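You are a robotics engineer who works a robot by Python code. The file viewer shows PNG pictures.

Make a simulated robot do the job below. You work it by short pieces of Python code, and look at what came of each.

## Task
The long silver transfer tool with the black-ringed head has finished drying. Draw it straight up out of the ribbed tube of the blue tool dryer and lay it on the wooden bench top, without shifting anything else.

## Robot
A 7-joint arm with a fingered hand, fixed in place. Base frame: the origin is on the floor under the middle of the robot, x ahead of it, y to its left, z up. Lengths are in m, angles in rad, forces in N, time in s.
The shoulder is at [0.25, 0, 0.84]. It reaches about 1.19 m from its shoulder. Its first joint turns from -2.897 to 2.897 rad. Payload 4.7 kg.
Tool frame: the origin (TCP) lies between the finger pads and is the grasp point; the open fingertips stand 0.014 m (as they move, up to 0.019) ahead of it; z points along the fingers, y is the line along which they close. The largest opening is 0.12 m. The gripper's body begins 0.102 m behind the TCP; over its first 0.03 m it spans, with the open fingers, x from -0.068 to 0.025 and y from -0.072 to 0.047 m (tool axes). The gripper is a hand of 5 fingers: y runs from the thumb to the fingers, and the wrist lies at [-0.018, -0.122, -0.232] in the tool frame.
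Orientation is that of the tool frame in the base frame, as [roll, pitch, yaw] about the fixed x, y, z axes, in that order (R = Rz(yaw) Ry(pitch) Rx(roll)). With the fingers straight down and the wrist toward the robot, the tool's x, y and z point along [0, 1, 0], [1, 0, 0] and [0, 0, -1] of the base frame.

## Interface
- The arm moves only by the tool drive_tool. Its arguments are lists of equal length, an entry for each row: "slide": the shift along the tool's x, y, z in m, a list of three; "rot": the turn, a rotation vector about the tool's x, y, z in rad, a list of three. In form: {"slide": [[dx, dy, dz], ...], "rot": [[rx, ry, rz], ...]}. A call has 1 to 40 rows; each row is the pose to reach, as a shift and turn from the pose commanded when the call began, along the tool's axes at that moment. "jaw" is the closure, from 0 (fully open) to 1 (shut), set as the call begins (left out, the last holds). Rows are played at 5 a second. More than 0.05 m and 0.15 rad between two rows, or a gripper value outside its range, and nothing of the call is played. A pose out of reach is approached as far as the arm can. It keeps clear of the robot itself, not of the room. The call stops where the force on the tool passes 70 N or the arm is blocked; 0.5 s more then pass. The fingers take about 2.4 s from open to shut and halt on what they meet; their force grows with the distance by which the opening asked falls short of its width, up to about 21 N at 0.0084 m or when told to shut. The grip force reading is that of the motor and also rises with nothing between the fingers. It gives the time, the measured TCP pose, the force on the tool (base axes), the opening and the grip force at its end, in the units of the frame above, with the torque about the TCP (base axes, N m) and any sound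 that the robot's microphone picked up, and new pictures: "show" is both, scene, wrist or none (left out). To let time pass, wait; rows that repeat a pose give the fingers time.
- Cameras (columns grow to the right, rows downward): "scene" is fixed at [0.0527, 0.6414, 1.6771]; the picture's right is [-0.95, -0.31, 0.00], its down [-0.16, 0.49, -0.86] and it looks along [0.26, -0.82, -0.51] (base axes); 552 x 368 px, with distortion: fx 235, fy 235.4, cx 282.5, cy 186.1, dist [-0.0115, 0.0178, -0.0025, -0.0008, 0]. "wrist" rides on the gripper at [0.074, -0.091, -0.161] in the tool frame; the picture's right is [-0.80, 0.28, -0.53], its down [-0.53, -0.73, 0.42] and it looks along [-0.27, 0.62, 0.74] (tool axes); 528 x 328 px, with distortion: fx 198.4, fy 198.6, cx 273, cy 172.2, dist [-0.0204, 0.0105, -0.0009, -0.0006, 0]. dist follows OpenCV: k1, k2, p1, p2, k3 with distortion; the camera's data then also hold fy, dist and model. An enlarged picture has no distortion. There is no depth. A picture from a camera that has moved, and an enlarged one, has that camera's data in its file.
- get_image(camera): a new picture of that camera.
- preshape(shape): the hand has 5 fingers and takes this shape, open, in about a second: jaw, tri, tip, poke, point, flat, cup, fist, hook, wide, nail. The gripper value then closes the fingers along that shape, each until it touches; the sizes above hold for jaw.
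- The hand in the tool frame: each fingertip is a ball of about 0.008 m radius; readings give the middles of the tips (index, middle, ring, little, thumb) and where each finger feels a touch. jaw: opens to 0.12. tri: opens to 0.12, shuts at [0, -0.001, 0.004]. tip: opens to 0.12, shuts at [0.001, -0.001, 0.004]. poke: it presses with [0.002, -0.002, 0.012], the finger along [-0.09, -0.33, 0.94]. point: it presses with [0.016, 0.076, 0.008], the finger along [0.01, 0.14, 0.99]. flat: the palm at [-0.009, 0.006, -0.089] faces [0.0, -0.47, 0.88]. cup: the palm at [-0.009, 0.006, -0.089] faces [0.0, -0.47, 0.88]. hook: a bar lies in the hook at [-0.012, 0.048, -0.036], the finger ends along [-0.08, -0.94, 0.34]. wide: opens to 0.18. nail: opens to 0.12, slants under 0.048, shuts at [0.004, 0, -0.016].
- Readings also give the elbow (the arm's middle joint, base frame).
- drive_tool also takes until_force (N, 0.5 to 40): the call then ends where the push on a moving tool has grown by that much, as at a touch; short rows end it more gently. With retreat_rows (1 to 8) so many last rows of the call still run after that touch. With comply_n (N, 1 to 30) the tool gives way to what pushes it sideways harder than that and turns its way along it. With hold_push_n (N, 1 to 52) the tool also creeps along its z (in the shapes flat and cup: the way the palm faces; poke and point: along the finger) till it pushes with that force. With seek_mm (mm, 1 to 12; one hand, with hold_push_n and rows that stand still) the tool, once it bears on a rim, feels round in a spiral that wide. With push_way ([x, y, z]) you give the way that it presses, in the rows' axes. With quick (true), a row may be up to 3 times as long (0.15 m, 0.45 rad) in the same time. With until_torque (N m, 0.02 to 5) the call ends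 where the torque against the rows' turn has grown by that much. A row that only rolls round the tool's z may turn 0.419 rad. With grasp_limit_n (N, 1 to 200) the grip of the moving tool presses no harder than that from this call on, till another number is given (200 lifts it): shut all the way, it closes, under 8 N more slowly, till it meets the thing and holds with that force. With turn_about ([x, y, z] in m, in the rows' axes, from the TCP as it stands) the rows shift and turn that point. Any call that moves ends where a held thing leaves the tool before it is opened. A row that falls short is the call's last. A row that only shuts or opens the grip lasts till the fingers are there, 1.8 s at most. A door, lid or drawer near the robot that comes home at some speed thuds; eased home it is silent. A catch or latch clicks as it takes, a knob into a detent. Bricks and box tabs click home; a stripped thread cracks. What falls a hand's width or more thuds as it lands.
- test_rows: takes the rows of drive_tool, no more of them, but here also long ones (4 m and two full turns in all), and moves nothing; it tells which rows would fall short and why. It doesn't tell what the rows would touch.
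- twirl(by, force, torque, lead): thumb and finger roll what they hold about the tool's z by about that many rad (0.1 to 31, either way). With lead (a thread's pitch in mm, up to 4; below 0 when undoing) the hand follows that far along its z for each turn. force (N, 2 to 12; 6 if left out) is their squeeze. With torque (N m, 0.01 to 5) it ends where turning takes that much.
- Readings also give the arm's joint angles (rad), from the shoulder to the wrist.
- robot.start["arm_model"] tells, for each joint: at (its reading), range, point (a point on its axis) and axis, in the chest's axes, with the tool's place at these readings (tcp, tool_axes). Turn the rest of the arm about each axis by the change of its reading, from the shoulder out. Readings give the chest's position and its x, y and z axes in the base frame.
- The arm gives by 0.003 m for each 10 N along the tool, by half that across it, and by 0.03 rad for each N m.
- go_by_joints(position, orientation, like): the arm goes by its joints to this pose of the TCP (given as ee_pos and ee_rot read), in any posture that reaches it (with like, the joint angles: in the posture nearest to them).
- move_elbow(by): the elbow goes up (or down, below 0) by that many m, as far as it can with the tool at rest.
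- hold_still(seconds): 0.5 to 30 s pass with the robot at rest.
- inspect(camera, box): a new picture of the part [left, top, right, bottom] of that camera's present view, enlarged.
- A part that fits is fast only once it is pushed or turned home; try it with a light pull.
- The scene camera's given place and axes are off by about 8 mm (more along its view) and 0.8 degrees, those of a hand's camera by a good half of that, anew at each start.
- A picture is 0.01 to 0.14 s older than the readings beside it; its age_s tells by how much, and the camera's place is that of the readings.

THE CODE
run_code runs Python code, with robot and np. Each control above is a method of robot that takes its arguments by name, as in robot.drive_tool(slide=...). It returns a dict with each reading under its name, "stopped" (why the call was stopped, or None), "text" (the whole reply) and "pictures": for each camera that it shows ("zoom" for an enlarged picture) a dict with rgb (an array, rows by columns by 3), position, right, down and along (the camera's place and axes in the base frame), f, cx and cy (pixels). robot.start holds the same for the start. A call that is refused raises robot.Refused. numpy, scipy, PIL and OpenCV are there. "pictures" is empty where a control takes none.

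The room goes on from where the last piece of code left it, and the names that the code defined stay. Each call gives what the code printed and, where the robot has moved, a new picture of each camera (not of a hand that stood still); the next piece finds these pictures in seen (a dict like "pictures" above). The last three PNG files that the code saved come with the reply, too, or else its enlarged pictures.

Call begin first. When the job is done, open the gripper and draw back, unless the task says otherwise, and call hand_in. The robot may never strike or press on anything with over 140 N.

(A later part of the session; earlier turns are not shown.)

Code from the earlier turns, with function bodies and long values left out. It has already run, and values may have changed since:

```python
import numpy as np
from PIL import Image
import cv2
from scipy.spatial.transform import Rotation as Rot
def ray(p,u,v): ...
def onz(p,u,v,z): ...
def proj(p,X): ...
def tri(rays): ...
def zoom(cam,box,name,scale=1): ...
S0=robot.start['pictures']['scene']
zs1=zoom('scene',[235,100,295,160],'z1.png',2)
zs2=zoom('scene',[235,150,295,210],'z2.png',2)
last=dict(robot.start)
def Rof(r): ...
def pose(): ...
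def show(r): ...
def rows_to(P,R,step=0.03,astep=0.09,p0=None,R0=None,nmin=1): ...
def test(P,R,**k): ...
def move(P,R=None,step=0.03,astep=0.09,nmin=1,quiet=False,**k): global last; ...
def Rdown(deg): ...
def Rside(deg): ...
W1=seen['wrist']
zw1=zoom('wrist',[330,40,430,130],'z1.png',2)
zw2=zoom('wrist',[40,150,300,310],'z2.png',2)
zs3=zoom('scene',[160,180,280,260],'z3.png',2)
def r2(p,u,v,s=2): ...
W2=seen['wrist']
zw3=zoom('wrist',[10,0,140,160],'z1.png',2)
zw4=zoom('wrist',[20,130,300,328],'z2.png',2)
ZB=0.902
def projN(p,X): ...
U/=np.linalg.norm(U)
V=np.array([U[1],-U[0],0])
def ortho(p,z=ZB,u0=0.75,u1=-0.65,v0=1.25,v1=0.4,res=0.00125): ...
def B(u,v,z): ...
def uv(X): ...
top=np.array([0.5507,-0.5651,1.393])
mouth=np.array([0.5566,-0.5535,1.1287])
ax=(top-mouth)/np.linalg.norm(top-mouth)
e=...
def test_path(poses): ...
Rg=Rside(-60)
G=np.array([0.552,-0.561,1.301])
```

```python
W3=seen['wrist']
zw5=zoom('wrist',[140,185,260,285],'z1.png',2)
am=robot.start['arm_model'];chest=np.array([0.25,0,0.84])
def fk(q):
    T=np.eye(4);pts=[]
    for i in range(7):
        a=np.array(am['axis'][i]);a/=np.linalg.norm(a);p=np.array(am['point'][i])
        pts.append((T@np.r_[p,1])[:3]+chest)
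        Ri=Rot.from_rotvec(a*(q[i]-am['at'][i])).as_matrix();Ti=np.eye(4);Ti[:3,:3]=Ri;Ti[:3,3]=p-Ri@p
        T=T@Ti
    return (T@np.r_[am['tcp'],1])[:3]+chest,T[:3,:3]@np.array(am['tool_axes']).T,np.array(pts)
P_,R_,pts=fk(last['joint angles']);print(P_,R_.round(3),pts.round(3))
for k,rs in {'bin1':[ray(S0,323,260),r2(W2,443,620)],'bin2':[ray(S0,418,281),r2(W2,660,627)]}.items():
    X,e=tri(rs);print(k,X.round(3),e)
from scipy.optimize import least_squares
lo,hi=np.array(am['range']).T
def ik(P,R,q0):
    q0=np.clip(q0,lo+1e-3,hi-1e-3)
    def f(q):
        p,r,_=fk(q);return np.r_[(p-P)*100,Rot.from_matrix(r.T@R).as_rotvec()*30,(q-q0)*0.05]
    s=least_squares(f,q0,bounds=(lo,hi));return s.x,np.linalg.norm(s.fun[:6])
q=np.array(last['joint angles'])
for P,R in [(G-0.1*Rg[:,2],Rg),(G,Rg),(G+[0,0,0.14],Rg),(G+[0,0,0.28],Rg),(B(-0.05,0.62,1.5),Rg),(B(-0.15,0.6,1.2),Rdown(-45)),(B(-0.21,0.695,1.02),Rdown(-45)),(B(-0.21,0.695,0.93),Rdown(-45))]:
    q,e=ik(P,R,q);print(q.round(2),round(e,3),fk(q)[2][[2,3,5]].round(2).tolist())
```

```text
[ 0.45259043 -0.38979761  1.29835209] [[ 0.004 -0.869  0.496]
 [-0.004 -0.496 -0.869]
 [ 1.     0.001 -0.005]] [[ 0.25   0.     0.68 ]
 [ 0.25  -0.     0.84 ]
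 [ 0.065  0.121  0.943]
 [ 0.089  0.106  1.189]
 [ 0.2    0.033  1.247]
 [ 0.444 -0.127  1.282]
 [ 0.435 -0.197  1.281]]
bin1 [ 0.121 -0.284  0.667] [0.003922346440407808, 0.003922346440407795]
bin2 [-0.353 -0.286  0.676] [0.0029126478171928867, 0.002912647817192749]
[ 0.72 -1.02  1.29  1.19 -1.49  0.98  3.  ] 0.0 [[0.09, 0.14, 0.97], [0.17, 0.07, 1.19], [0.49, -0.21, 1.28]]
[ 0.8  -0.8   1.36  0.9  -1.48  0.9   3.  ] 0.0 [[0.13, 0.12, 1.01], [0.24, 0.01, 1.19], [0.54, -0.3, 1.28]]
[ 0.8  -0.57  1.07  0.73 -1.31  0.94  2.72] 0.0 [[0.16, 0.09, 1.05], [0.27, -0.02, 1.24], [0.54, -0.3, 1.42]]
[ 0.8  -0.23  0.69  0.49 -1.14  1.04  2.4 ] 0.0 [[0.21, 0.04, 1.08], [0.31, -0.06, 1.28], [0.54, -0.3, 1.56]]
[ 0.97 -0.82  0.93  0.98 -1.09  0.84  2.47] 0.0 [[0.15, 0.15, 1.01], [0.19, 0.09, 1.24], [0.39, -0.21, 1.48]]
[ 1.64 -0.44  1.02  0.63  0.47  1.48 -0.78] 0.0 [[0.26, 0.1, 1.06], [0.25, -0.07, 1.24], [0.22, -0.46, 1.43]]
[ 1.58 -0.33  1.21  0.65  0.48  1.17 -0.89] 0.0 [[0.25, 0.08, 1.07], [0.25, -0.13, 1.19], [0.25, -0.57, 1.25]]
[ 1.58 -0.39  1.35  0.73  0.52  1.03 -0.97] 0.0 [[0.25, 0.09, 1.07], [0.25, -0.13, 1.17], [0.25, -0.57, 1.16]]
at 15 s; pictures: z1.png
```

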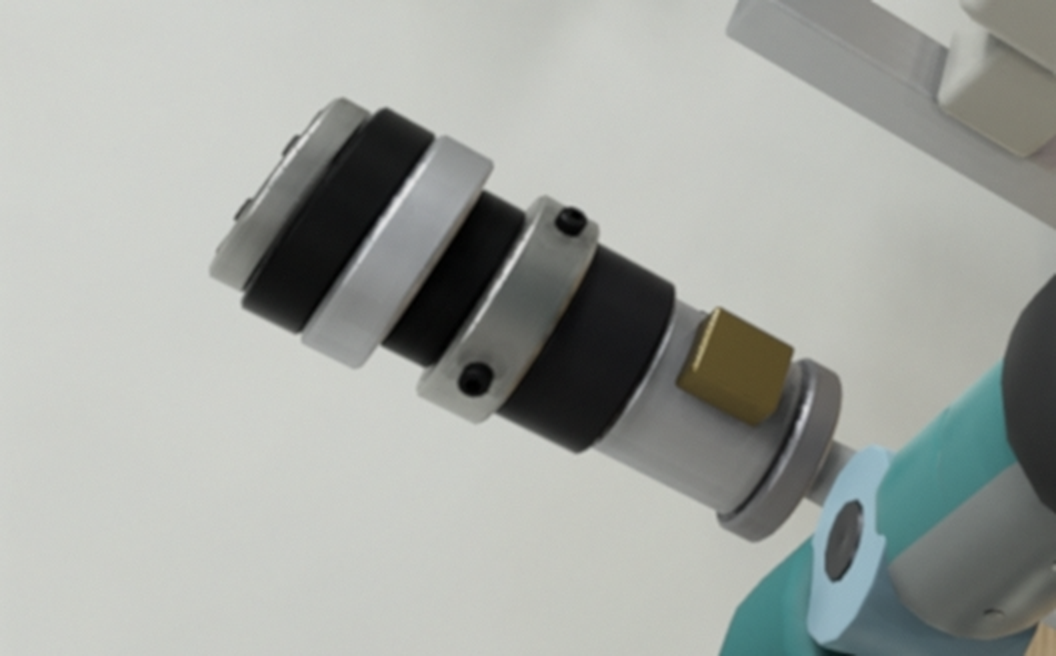

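```python
for k,rs in {'top':[r2(zs1,532,96),r2(zw1,757,168),r2(zw5,275,186)],
 'steel':[r2(zs1,535,248),r2(zw1,537,343),r2(zw5,510,308)],
 'blackbot':[r2(zs1,535.5,322),r2(zw1,440,423),r2(zw5,627,370)],
 'flange':[r2(zs1,537,428),r2(zw5,781,451)],
 }.items():
    X,e=tri(rs);print(k,X.round(4),np.round(e,4))
r=move(G-0.11*Rg[:,2],Rg,step=0.015)
r=robot.move_elbow(by=-0.04);last=r;show(r)
```

```text
top [ 0.5485 -0.5652  1.3948] [0.0026 0.0028 0.0052]
steel [ 0.5494 -0.5648  1.3294] [0.0029 0.0027 0.0054]
blackbot [ 0.5497 -0.5632  1.2954] [0.0027 0.0028 0.0048]
flange [ 0.5338 -0.5146  1.2647] [0.0014 0.0014]
{'stopped': None, 't': 17.0, 'ee_pos': [0.4967, -0.4657, 1.2999], 'ee_rot': [1.126, -1.567, 0.974], 'contact_force': [-0.1, -0.2, 0.5], 'ft_torque': [0.01, 0.0, -0.01], 'opening': 0.1197, 'grasp_force': 0.1, 'joint angles': [0.712, -1.038, 1.264, 1.236, -1.499, 0.979, 3.011], 'elbow': [0.1645, 0.0742, 1.1895]}
{'stopped': None, 't': 18.2, 'ee_pos': [0.4956, -0.4642, 1.2996], 'ee_rot': [1.126, -1.567, 0.974], 'contact_force': [1.2, 0.2, 1.0], 'ft_torque': [-0.01, 0.0, -0.03], 'opening': 0.1197, 'grasp_force': 0.0, 'joint angles': [0.714, -1.168, 1.504, 1.03, -1.436, 0.99, 2.899], 'elbow': [0.1715, 0.0691, 1.1517]}
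at 18 s; pictures: scene, wrist
```

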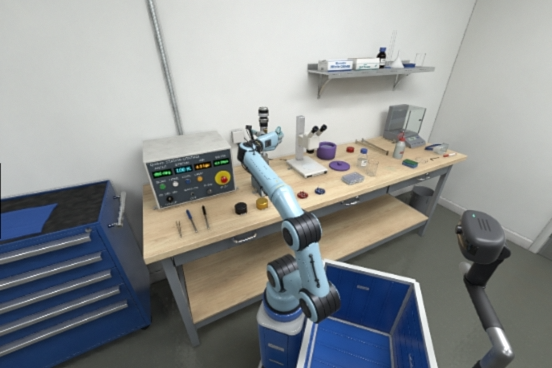

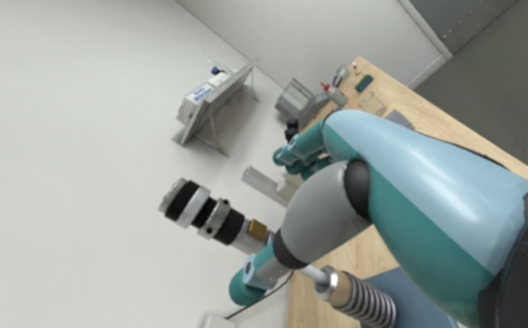

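```python
W4=seen['wrist'];pose4=pose()
zw6=zoom('wrist',[150,165,285,275],'z1.png',2)
zw7=zoom('wrist',[280,240,420,328],'z2.png',2)
print(W4['position'],pose4[1].T@(W4['position']-pose4[0]))
```

```text
[ 0.4928 -0.2806  1.3736] [ 0.07457001 -0.09001819 -0.15977747]
at 18 s; pictures: z1.png, z2.png
```

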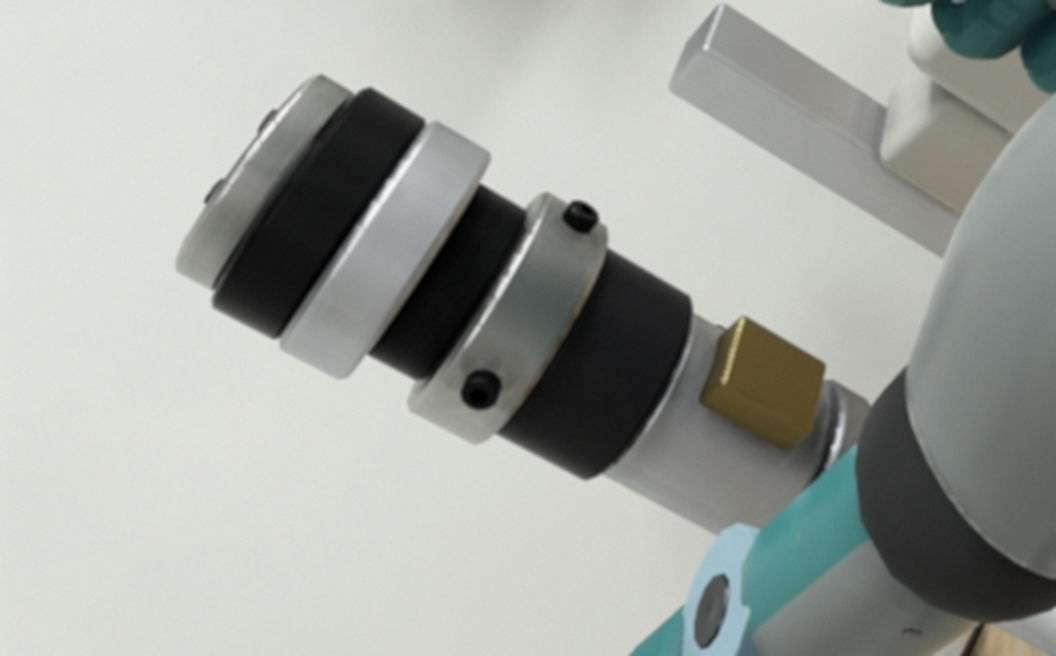

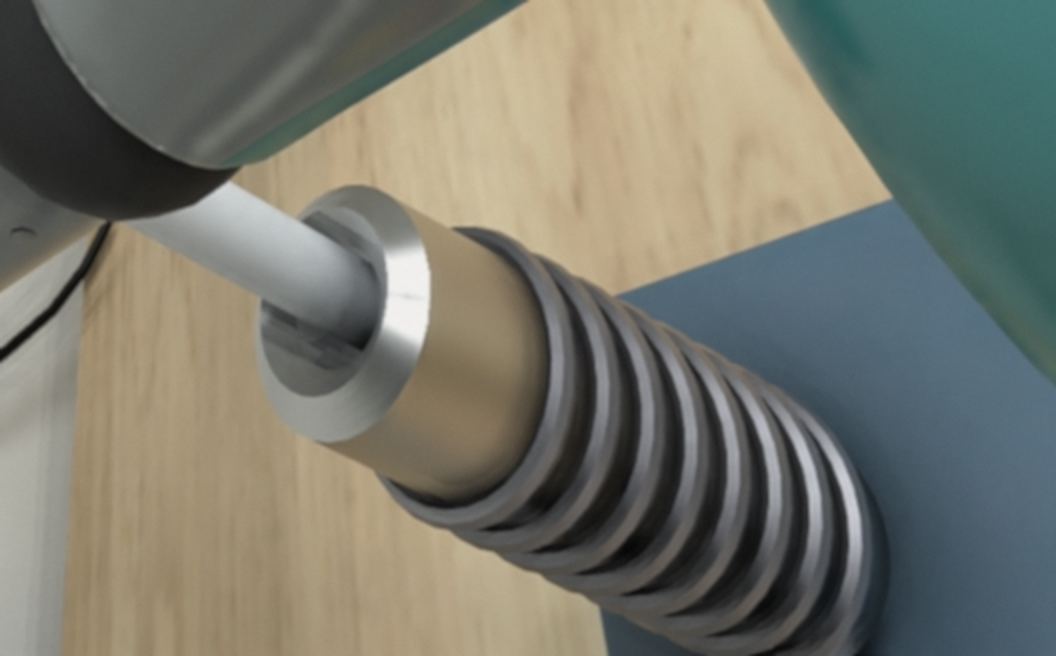

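```python
obs={
'screwA':[(zs1,487,258),(zw1,511,346),(zw5,474,380),(zw6,479,391)],
'screwB':[(zs1,584,258),(zw1,597,421),(zw5,571,221),(zw6,582,217)],
'top':[(zs1,532,96),(zw1,757,168),(zw5,275,186),(zw6,247,170)],
'steel':[(zs1,535,248),(zw1,537,343),(zw5,510,308),(zw6,508,317)],
'blackbot':[(zs1,535.5,322),(zw1,440,423),(zw5,627,370),(zw6,640,387)],
'mouth':[(zs1,534,673),(zw3,302,327),(zw7,325,300)],
'col':[(zs1,996,201),(zw6,697,46)],
'gold':[(zs3,938,192),(zw2,938,287),(zw4,223,452)],
'bracket':[(zs3,866,116),(zw2,888,112),(zw4,131,190)],
'corner':[(zs3,933,156),(zw2,928,182),(zw4,240,277)],
'red':[(zs2,1018,551),(zw4,678,236)],
'switch':[(zs2,727,507),(zw4,466,216)],
'mbracket':[(zs2,849,229),(zw3,738,367)],
'blacktop':[(zs3,743,237),(zw2,789,295)],
'tweez':[(zs3,191,523),(zw2,106,548)],
'blue end':[(zs3,334,480),(zw2,313,509)],
'black end':[(zs3,443,447),(zw2,449,479)],
}
def isscene(p): return np.linalg.norm(p['position']-S0['position'])<1e-3
def corr(p,c):
    M=np.column_stack([p['right'],p['down'],p['along']]);q=dict(p)
    q['position']=p['position']+M@c[:3];M2=M@Rot.from_rotvec(c[3:]).as_matrix()
    q['right'],q['down'],q['along']=M2.T;return q
names=list(obs);X0=np.array([tri([r2(*o) for o in obs[k]])[0] for k in names])
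def f(x):
    cs,cw=x[:6],x[6:12];X=x[12:].reshape(-1,3);res=[cs[:3]/0.006,cs[3:]/0.01,cw[:3]/0.003,cw[3:]/0.006]
    for k,Xi in zip(names,X):
        for p,u,v in obs[k]:
            q=corr(p,cs if isscene(p) else cw);o,d=r2(q,u,v);e=Xi-o
            res.append(np.cross(e/np.linalg.norm(e),d)/(0.001 if isscene(p) else 0.003))
    return np.concatenate(res)
s=least_squares(f,np.r_[np.zeros(12),X0.ravel()]);CS,CW=s.x[:6],s.x[6:12]
print(CS.round(4),CW.round(4),np.sqrt(np.mean(s.fun**2)))
PT=dict(zip(names,s.x[12:].reshape(-1,3)))
for k in names: print(k,PT[k].round(4),uv(PT[k]).round(3))
def C(p): return corr(p,CS if isscene(p) else CW)
im=cv2.resize(W4['rgb'],None,fx=2,fy=2,interpolation=cv2.INTER_CUBIC)
for t in last['fingertips']+[[0,0,0]]:
    u,v=proj(C(W4),pose4[0]+pose4[1]@np.array(t));cv2.circle(im,(int(u*2+.5),int(v*2+.5)),4,(255,0,0),-1)
Image.fromarray(im).save('z1.png')
```

```text
[-0.0022  0.0035 -0.0058  0.0005  0.006   0.0031] [0.0021 0.0043 0.0009 0.0004 0.0064 0.0073] 0.4215721342967346
screwA [ 0.5543 -0.5317  1.3306] [0.014 0.768 1.331]
screwB [ 0.5153 -0.5469  1.3293] [-0.024  0.751  1.329]
top [ 0.5423 -0.5616  1.3936] [-0.015  0.781  1.394]
steel [ 0.5434 -0.5591  1.3293] [-0.013  0.78   1.329]
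blackbot [ 0.5435 -0.5568  1.2954] [-0.011  0.778  1.295]
mouth [ 0.55   -0.5537  1.129 ] [-0.005  0.78   1.129]
col [ 0.4287 -0.9602  1.2617] [-0.378  0.981  1.262]
gold [ 0.4874 -0.3483  0.9412] [0.097 0.591 0.941]
bracket [ 0.5913 -0.4727  0.9028] [0.082 0.753 0.903]
corner [ 0.5281 -0.4381  0.9049] [0.062 0.683 0.905]
red [ 0.2974 -0.5261  0.9107] [-0.163  0.582  0.911]
switch [ 0.4352 -0.4952  0.9284] [-0.044  0.658  0.928]
mbracket [ 0.4794 -0.8644  0.8977] [-0.274  0.95   0.898]
blacktop [ 0.579  -0.2697  0.9424] [0.217 0.601 0.942]
tweez [ 0.7631 -0.0011  0.9053] [0.538 0.542 0.905]
blue end [ 0.7102 -0.0492  0.9078] [0.466 0.538 0.908]
black end [ 0.6699 -0.0888  0.9083] [0.41  0.537 0.908]
at 18 s; pictures: z1.png
```

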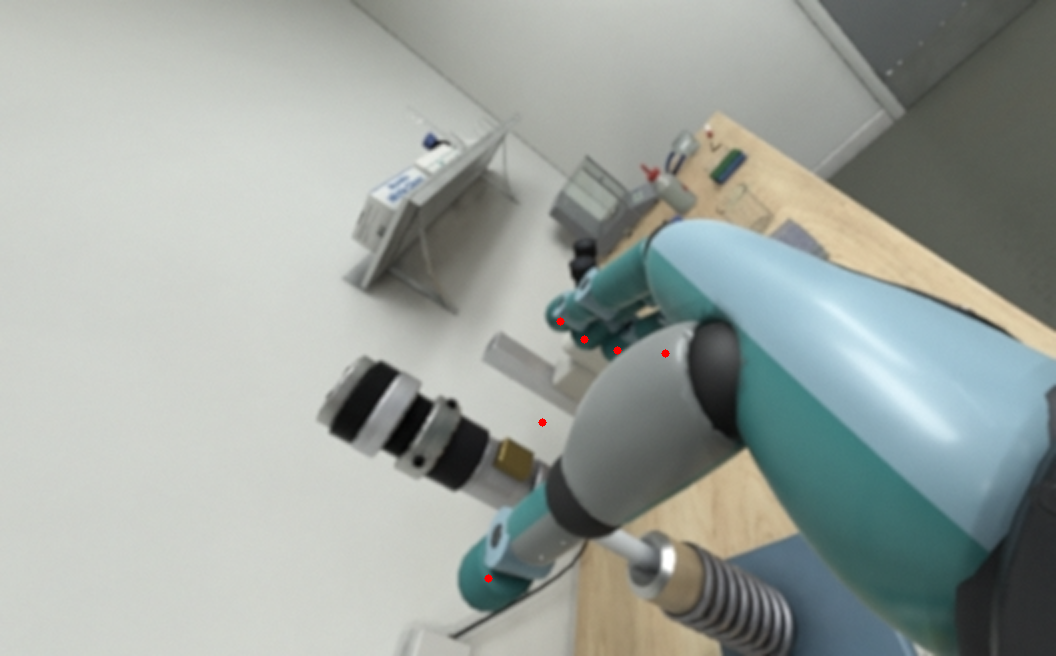

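```python
Rg2=Rg@Rot.from_rotvec([0,0,0.022]).as_matrix()
G=np.array([0.5440,-0.5580,1.301])
r=move(G-0.08*Rg2[:,2],Rg2,step=0.012)
r=move(G,Rg2,step=0.008,until_force=4)
print(r['text'])
```

```text
{'stopped': None, 't': 19.2, 'ee_pos': [0.5055, -0.4922, 1.3021], 'ee_rot': [-1.494, -1.547, -2.701], 'contact_force': [-0.4, 0.5, 0.1], 'ft_torque': [0.01, 0.02, 0.04], 'opening': 0.1197, 'grasp_force': 0.1, 'joint angles': [0.749, -1.082, 1.491, 0.967, -1.415, 0.965, 2.911], 'elbow': [0.191, 0.0554, 1.1627]}
{'stopped': None, 't': 22.7, 'ee_pos': [0.5435, -0.5578, 1.3016], 'ee_rot': [-1.663, -1.547, -2.522], 'contact_force': [0.0, 1.2, 0.0], 'ft_torque': [0.02, 0.02, -0.01], 'opening': 0.1197, 'grasp_force': 0.1, 'joint angles': [0.808, -0.857, 1.457, 0.812, -1.422, 0.895, 2.944], 'elbow': [0.2408, 0.0099, 1.1799]}
t: 22.7
ee_pos: [0.5435, -0.5578, 1.3016]
ee_rot: [-1.663, -1.547, -2.522]
contact_force: [0.0, 1.2, 0.0]
ft_torque: [0.02, 0.02, -0.01]
opening: 0.1197
grasp_force: 0.1
shape: jaw
fingertips: [[0.0069, 0.0678, 0.0046], [-0.0123, 0.0669, 0.0051], [-0.0327, 0.0689, -0.0008], [-0.0515, 0.0675, -0.0225], [0.0002, -0.0694, 0.0033]]
joint angles: [0.808, -0.857, 1.457, 0.812, -1.422, 0.895, 2.944]
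elbow: [0.2408, 0.0099, 1.1799]
joints allow a turn about the tool's z of: [1.222, -0.873]
chest position: [0.2504, -0.0006, 0.8411]
chest axes: [[1.0, 0.0, -0.0001], [0.0, 1.0, 0.0], [0.0001, 0.0, 1.0]]
at 23 s; pictures: scene, wrist
```

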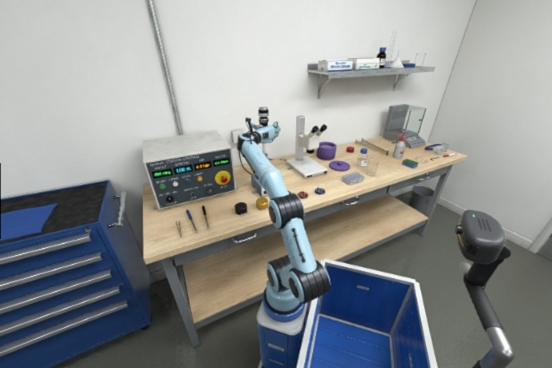

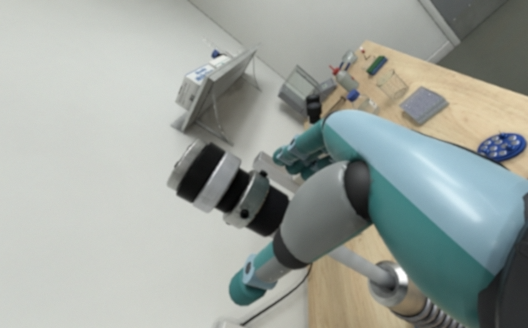

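```python
r=robot.hold_still(seconds=2);last=r;show(r);F0=np.array(r['contact_force']);T0=np.array(r['ft_torque'])
def still(n=3,**k):
    global last
    r=robot.drive_tool(slide=[[0,0,0]]*n,rot=[[0,0,0]]*n,**k);last=r;return r
r=still(6,jaw=0.45);print(r['text'])
zw8=zoom('wrist',[155,120,325,290],'z1.png',2)
zs4=zoom('scene',[235,100,295,160],'z2.png',2)
for k,rs in {'top':[r2(C(zs1),532,96),r2(C(zw1),757,168),r2(C(zw6),247,170)]}.items():
    X,e=tri(rs);print(k,X.round(4),np.round(e,4))
im=cv2.resize(zw8['rgb'],None,fx=2,fy=2,interpolation=cv2.INTER_CUBIC)
for X in [PT[k] for k in('screwA','screwB','top','steel','blackbot')]+[pose()[0]+pose()[1]@np.array(t) for t in last['fingertips']]:
    u,v=proj(C(zw8),X);cv2.circle(im,(int(u*2+.5),int(v*2+.5)),4,(255,0,0),-1)
Image.fromarray(im).save('z1.png')
```

```text
{'stopped': None, 't': 24.7, 'ee_pos': [0.5436, -0.5578, 1.3015], 'ee_rot': [-1.663, -1.547, -2.522], 'contact_force': [0.8, 0.2, -0.6], 'ft_torque': [0.01, 0.0, -0.03], 'opening': 0.1197, 'grasp_force': 0.2, 'joint angles': [0.808, -0.857, 1.459, 0.812, -1.422, 0.895, 2.944], 'elbow': [0.2408, 0.0099, 1.1799]}
t: 27.5
ee_pos: [0.5436, -0.5578, 1.3015]
ee_rot: [-1.663, -1.547, -2.522]
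contact_force: [-0.5, -0.1, -1.0]
mean force: [-0.23, 0.09, 0.11]
ft_torque: [-0.02, 0.04, -0.01]
opening: 0.0657
grasp_force: 0.1
shape: jaw
fingertips: [[0.0073, 0.0421, 0.0051], [-0.0132, 0.0409, 0.0056], [-0.0327, 0.0435, 0.0002], [-0.0508, 0.0455, -0.0146], [0.0007, -0.0421, 0.0043]]
joint angles: [0.808, -0.857, 1.459, 0.812, -1.422, 0.895, 2.944]
elbow: [0.2408, 0.0099, 1.1799]
joints allow a turn about the tool's z of: [1.222, -0.873]
chest position: [0.2504, -0.0006, 0.8411]
chest axes: [[1.0, 0.0, -0.0001], [0.0, 1.0, 0.0], [0.0001, 0.0, 1.0]]
top [ 0.5422 -0.5619  1.394 ] [0.0006 0.0006 0.0007]
at 28 s; pictures: scene, wrist, z2.png, z1.png
```

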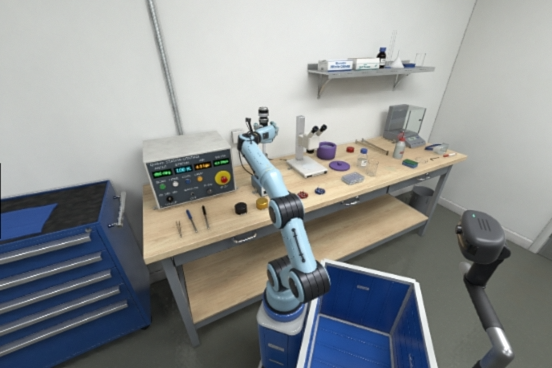

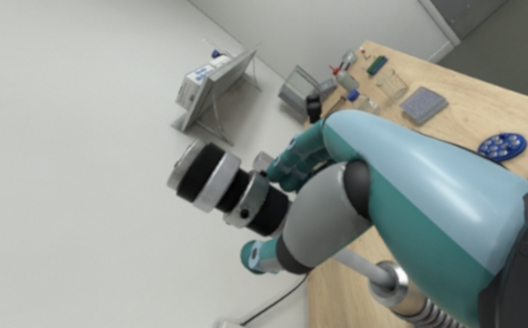

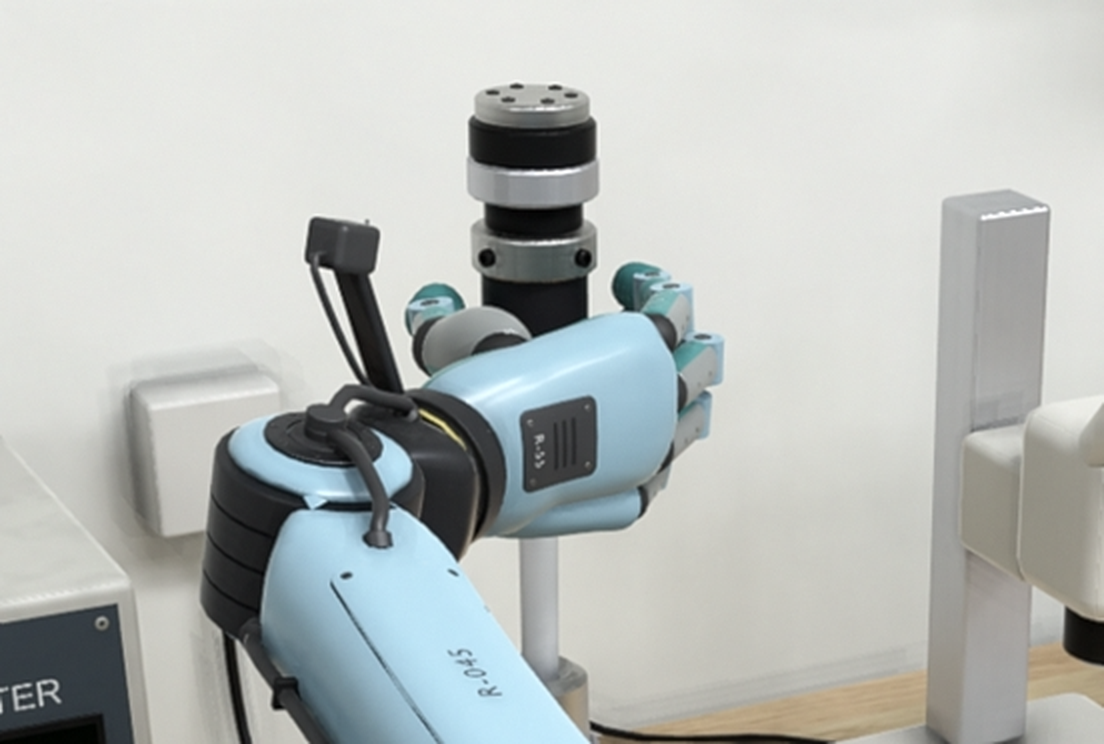

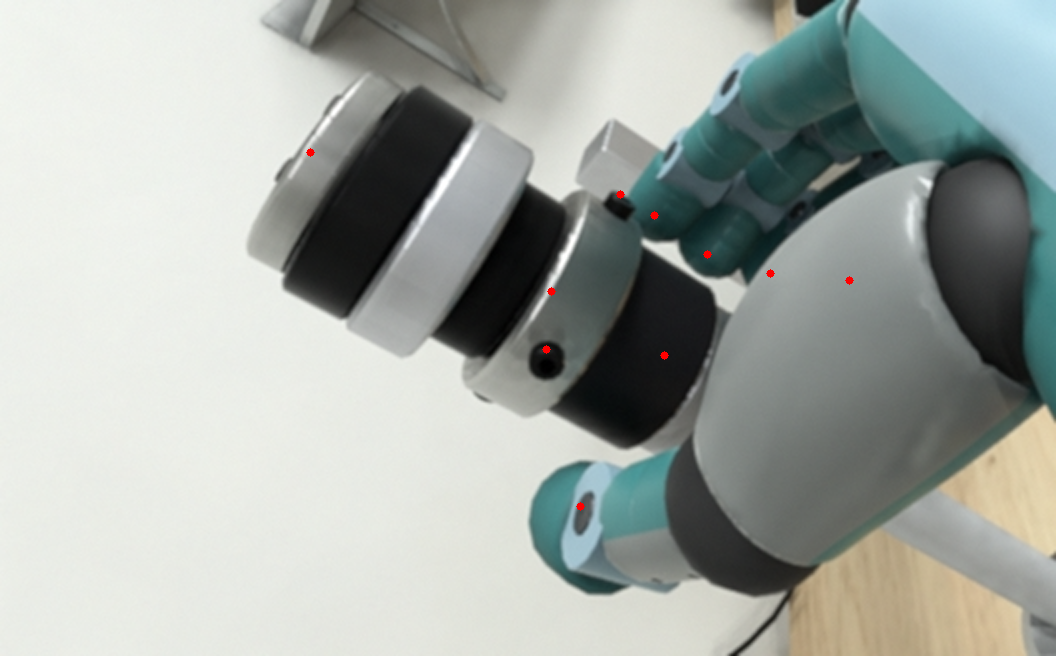

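```python
r=still(10,jaw=1.0);print(r['text'])
zw9=zoom('wrist',[155,120,325,290],'z1.png',2)
zs5=zoom('scene',[235,100,295,160],'z2.png',2)
```

```text
t: 30.6
ee_pos: [0.5436, -0.5579, 1.3013]
ee_rot: [-1.663, -1.547, -2.522]
contact_force: [-0.1, -0.1, 0.1]
mean force: [-0.05, -0.01, -0.05]
ft_torque: [0.01, 0.02, -0.06]
opening: 0.0378
grasp_force: 15.3
shape: jaw
fingertips: [[0.0069, 0.0263, 0.0045], [-0.0132, 0.0252, 0.0037], [-0.0321, 0.0239, 0.0002], [-0.0504, 0.0232, -0.0139], [-0.0001, -0.0332, 0.0031]]
touch: [[0.0069, 0.0205, 0.0025], [-0.0102, 0.0201, 0.003], [-0.0326, 0.0183, 0.0019], -, [0.0001, -0.0266, 0.0014]]
joint angles: [0.808, -0.857, 1.459, 0.812, -1.422, 0.895, 2.944]
elbow: [0.2414, 0.0079, 1.1753]
joints allow a turn about the tool's z of: [1.222, -0.873]
chest position: [0.2504, -0.0006, 0.8411]
chest axes: [[1.0, 0.0, -0.0001], [0.0, 1.0, 0.0001], [0.0001, -0.0001, 1.0]]
at 31 s; pictures: scene, wrist, z1.png, z2.png
```

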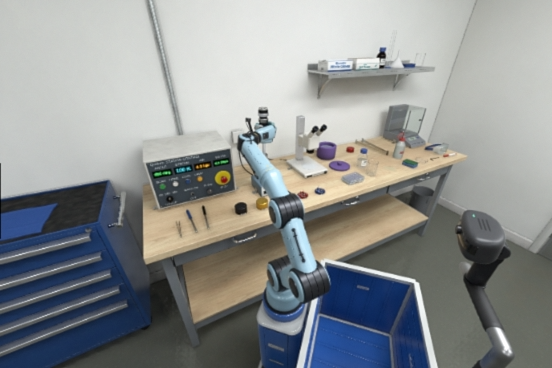

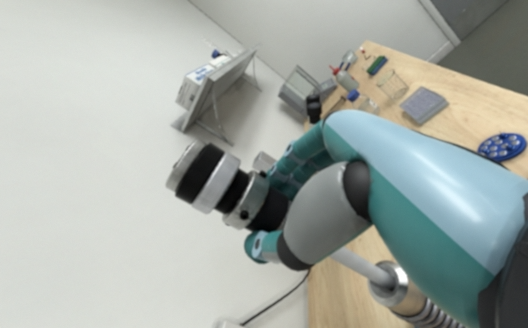

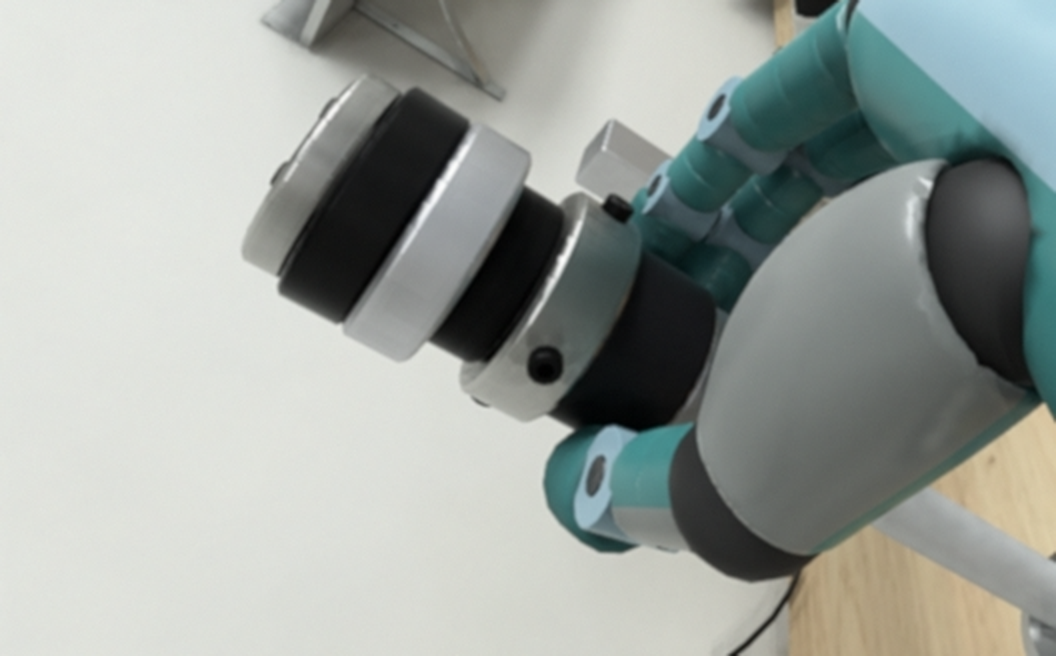

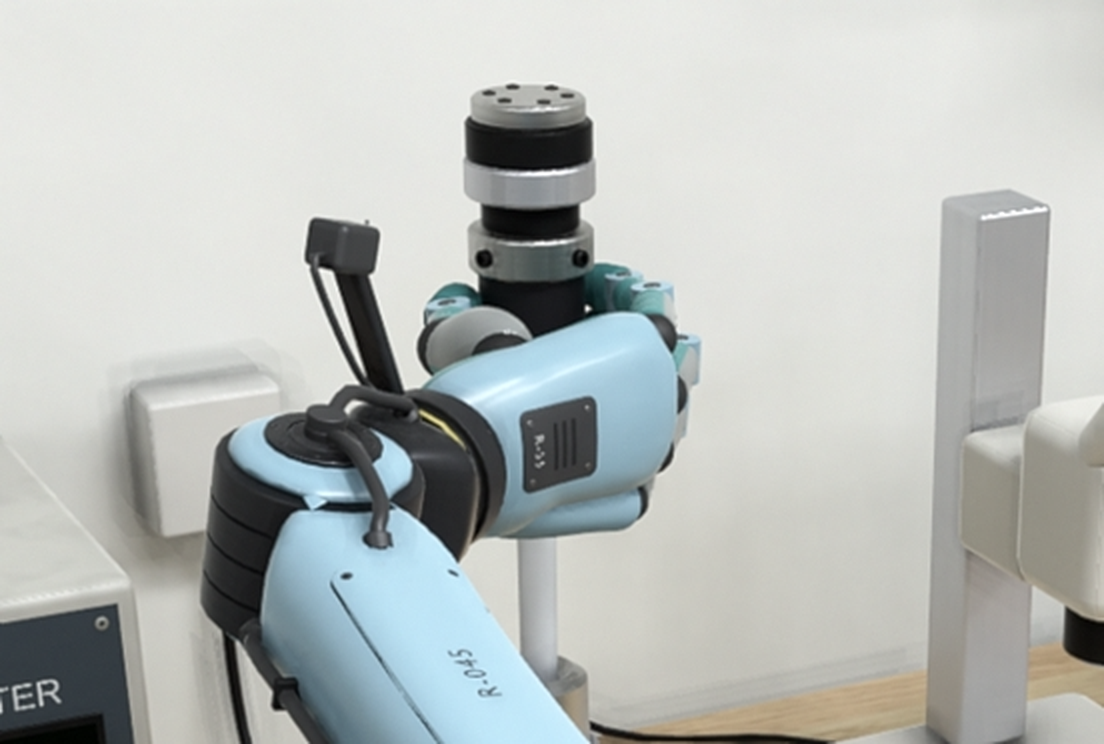

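```python
p,R=pose()
r=move(p+[0.001,0.001,0.02],R,step=0.003)
r=robot.hold_still(seconds=2);last=r;print(r['text'])
zw10=zoom('wrist',[155,120,325,290],'z1.png',2)
zs6=zoom('scene',[235,100,295,160],'z2.png',2)
zw11=zoom('wrist',[320,240,450,328],'z3.png',2)
```

```text
{'stopped': None, 't': 32.6, 'ee_pos': [0.5456, -0.557, 1.3206], 'ee_rot': [-1.663, -1.547, -2.522], 'contact_force': [-0.4, 0.5, -5.9], 'ft_torque': [0.01, 0.04, 0.04], 'opening': 0.0381, 'grasp_force': 21.0, 'joint angles': [0.803, -0.826, 1.419, 0.789, -1.4, 0.904, 2.906], 'elbow': [0.2462, 0.0055, 1.1827]}
t: 34.6
ee_pos: [0.5454, -0.557, 1.3208]
ee_rot: [-1.663, -1.547, -2.522]
contact_force: [-0.3, -0.5, -6.5]
mean force: [-0.06, 0.2, -6.06]
ft_torque: [0.03, 0.04, 0.01]
opening: 0.0381
grasp_force: 21.2
shape: jaw
fingertips: [[0.0069, 0.0263, 0.0045], [-0.0128, 0.0237, 0.0045], [-0.0325, 0.0238, 0.0004], [-0.0513, 0.0214, -0.015], [-0.0001, -0.0332, 0.0031]]
touch: [[0.0075, 0.0207, 0.003], [-0.0086, 0.0196, 0.0029], [-0.0316, 0.0176, 0.0009], [-0.0511, 0.0166, -0.0116], [-0.0006, -0.0271, 0.0014]]
joint angles: [0.803, -0.826, 1.419, 0.789, -1.398, 0.904, 2.906]
elbow: [0.2462, 0.0055, 1.1827]
chest position: [0.2505, -0.0007, 0.8411]
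chest axes: [[1.0, 0.0, -0.0002], [0.0, 1.0, 0.0002], [0.0002, -0.0002, 1.0]]
at 35 s; pictures: scene, wrist, z1.png, z2.png, z3.png
```

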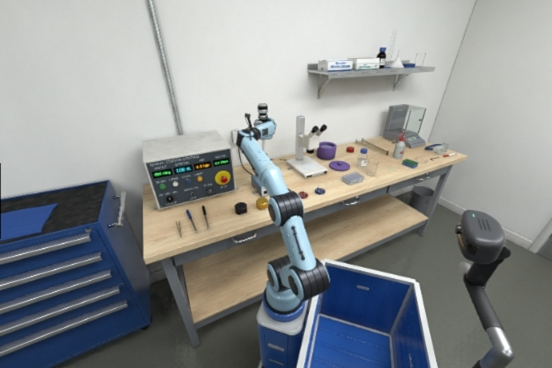

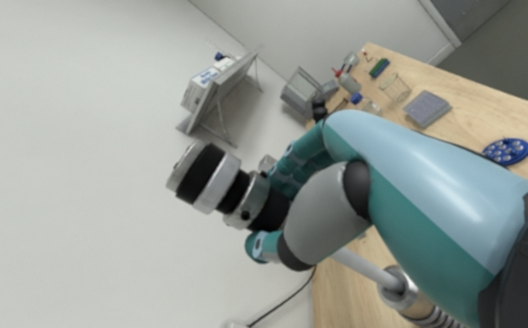

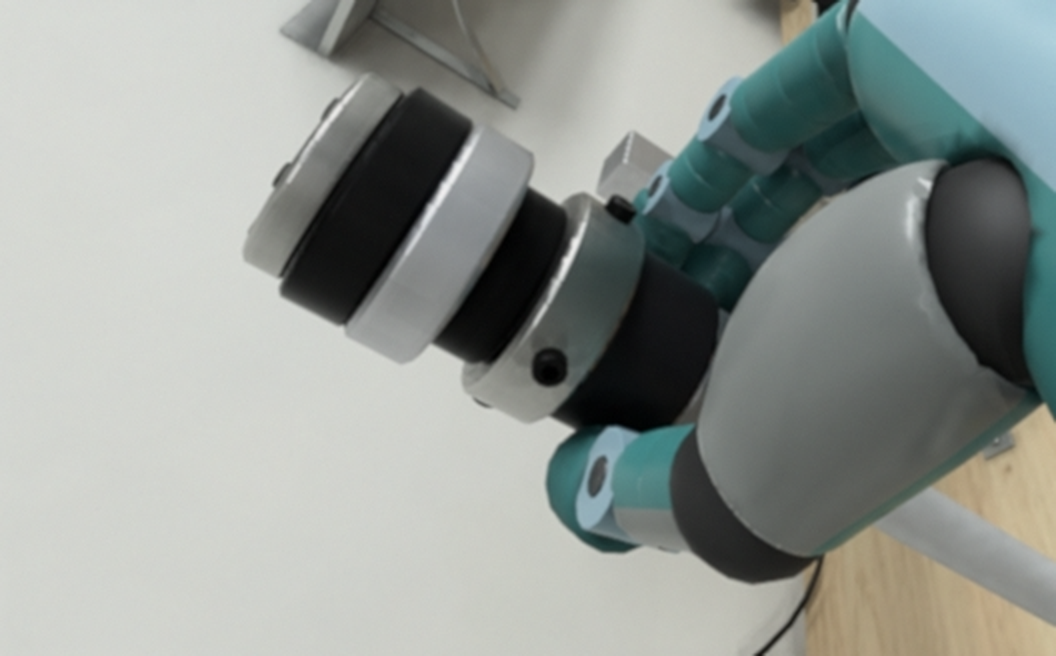

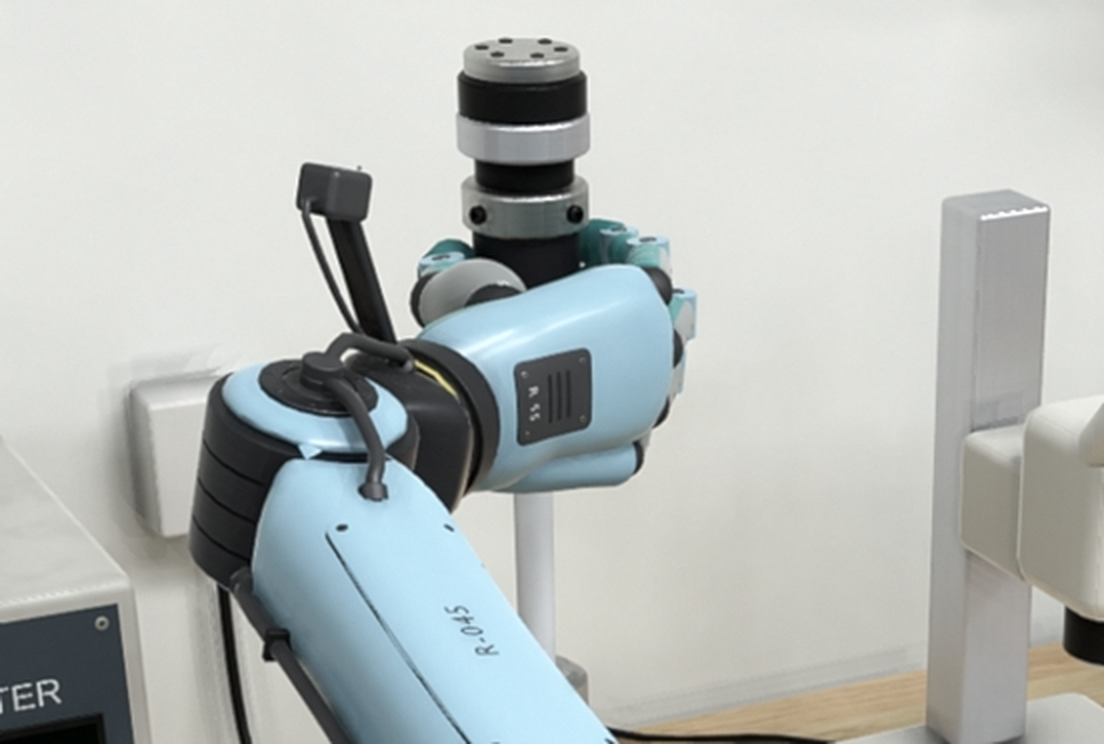

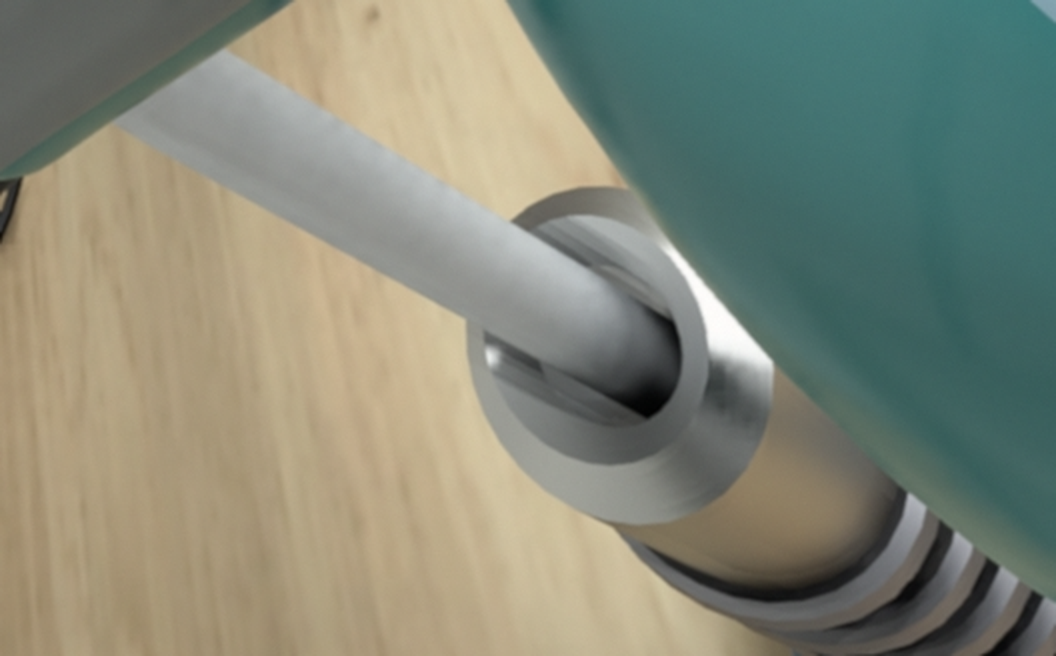

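```python
p,R=pose()
r=move(p+[0,0,0.09],R,step=0.005,until_force=6)
r=robot.hold_still(seconds=1);last=r;print(r['text'])
zs6=zoom('scene',[225,80,305,180],'z2.png',2)
zw11=zoom('wrist',[320,240,450,328],'z3.png',2)
```

```text
{'stopped': None, 't': 39.1, 'ee_pos': [0.546, -0.5571, 1.4108], 'ee_rot': [-1.671, -1.548, -2.515], 'contact_force': [0.1, 0.5, -6.3], 'ft_torque': [0.02, 0.04, -0.02], 'opening': 0.0377, 'grasp_force': 20.9, 'joint angles': [0.803, -0.668, 1.227, 0.679, -1.292, 0.937, 2.73], 'elbow': [0.2566, -0.0096, 1.2162]}
t: 40.1
ee_pos: [0.546, -0.557, 1.411]
ee_rot: [-1.671, -1.548, -2.515]
contact_force: [-0.2, 1.0, -5.9]
mean force: [-0.25, -0.15, -6.07]
ft_torque: [-0.03, 0.03, 0.02]
opening: 0.0377
grasp_force: 20.5
shape: jaw
fingertips: [[0.0069, 0.0263, 0.0045], [-0.0128, 0.0237, 0.0045], [-0.0329, 0.0234, -0.0003], [-0.051, 0.0236, -0.0139], [0.0014, -0.0332, 0.0031]]
touch: [[0.0072, 0.0208, 0.003], [-0.0089, 0.0203, 0.0036], [-0.0335, 0.0185, 0.001], -, [0.0009, -0.0279, 0.0014]]
joint angles: [0.803, -0.668, 1.227, 0.679, -1.293, 0.937, 2.73]
elbow: [0.2566, -0.0096, 1.2162]
chest position: [0.2505, -0.0007, 0.8411]
chest axes: [[1.0, 0.0, -0.0002], [0.0, 1.0, 0.0002], [0.0002, -0.0002, 1.0]]
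at 40 s; pictures: scene, wrist, z2.png, z3.png
```

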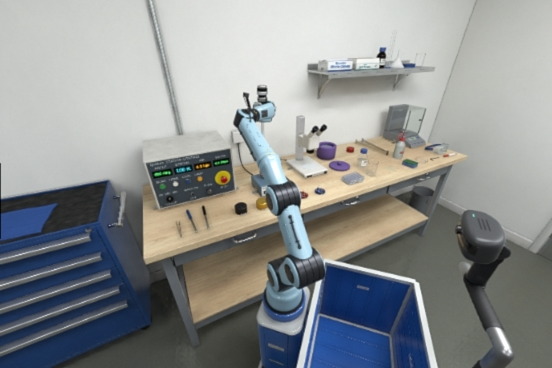

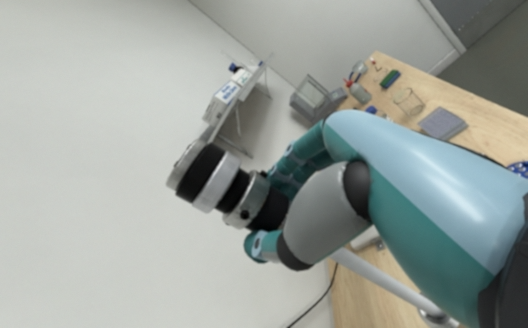

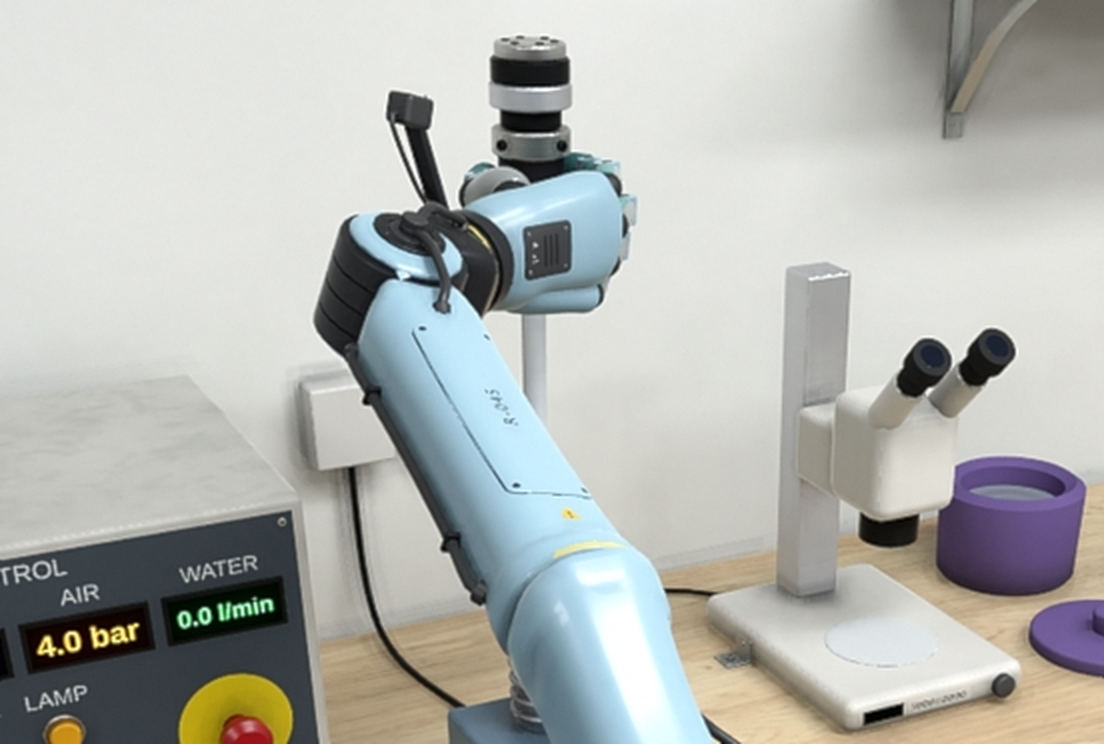

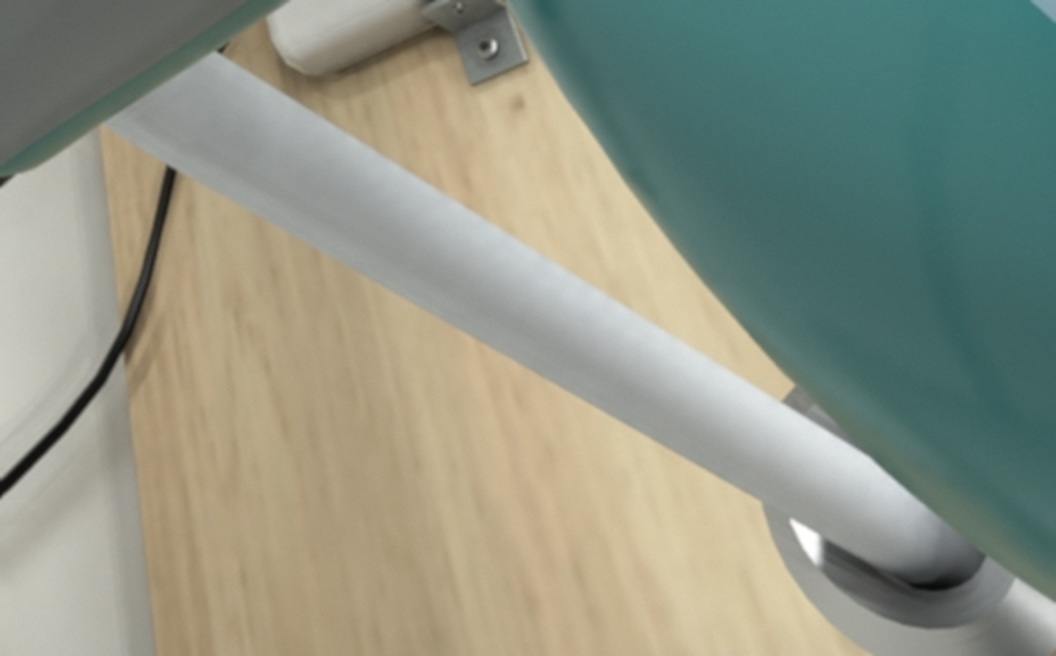

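```python
p,R=pose()
r=move(p+[0,0,0.15],R,step=0.005,until_force=6)
r=robot.hold_still(seconds=1);last=r;print(r['text'])
zs7=zoom('scene',[215,50,315,190],'z2.png',2)
zw12=zoom('wrist',[320,220,480,328],'z3.png',2)
```

```text
{'stopped': None, 't': 46.8, 'ee_pos': [0.5444, -0.558, 1.5611], 'ee_rot': [-1.663, -1.547, -2.522], 'contact_force': [2.1, -0.2, -5.8], 'ft_torque': [-0.03, 0.03, -0.02], 'opening': 0.0373, 'grasp_force': 20.8, 'joint angles': [0.805, -0.318, 0.826, 0.452, -1.119, 1.037, 2.417], 'elbow': [0.3046, -0.0563, 1.264]}
t: 47.8
ee_pos: [0.5443, -0.5579, 1.5611]
ee_rot: [-1.663, -1.547, -2.522]
contact_force: [-0.5, -0.7, -5.6]
mean force: [-0.1, -0.17, -6.16]
ft_torque: [-0.03, 0.02, 0.0]
opening: 0.0373
grasp_force: 20.7
shape: jaw
fingertips: [[0.0069, 0.0263, 0.0045], [-0.0128, 0.0237, 0.0045], [-0.0329, 0.0234, -0.0003], [-0.051, 0.0226, -0.0135], [-0.0003, -0.0334, 0.0033]]
touch: [[0.0061, 0.0205, 0.0029], [-0.009, 0.02, 0.0031], [-0.0322, 0.0186, 0.0009], [-0.0508, 0.0166, -0.0098], [0.0003, -0.0267, 0.0021]]
joint angles: [0.805, -0.318, 0.826, 0.452, -1.119, 1.037, 2.417]
elbow: [0.3046, -0.0563, 1.264]
chest position: [0.2505, -0.0007, 0.8411]
chest axes: [[1.0, 0.0, -0.0002], [0.0, 1.0, 0.0002], [0.0002, -0.0002, 1.0]]
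at 48 s; pictures: scene, wrist, z2.png, z3.png
```

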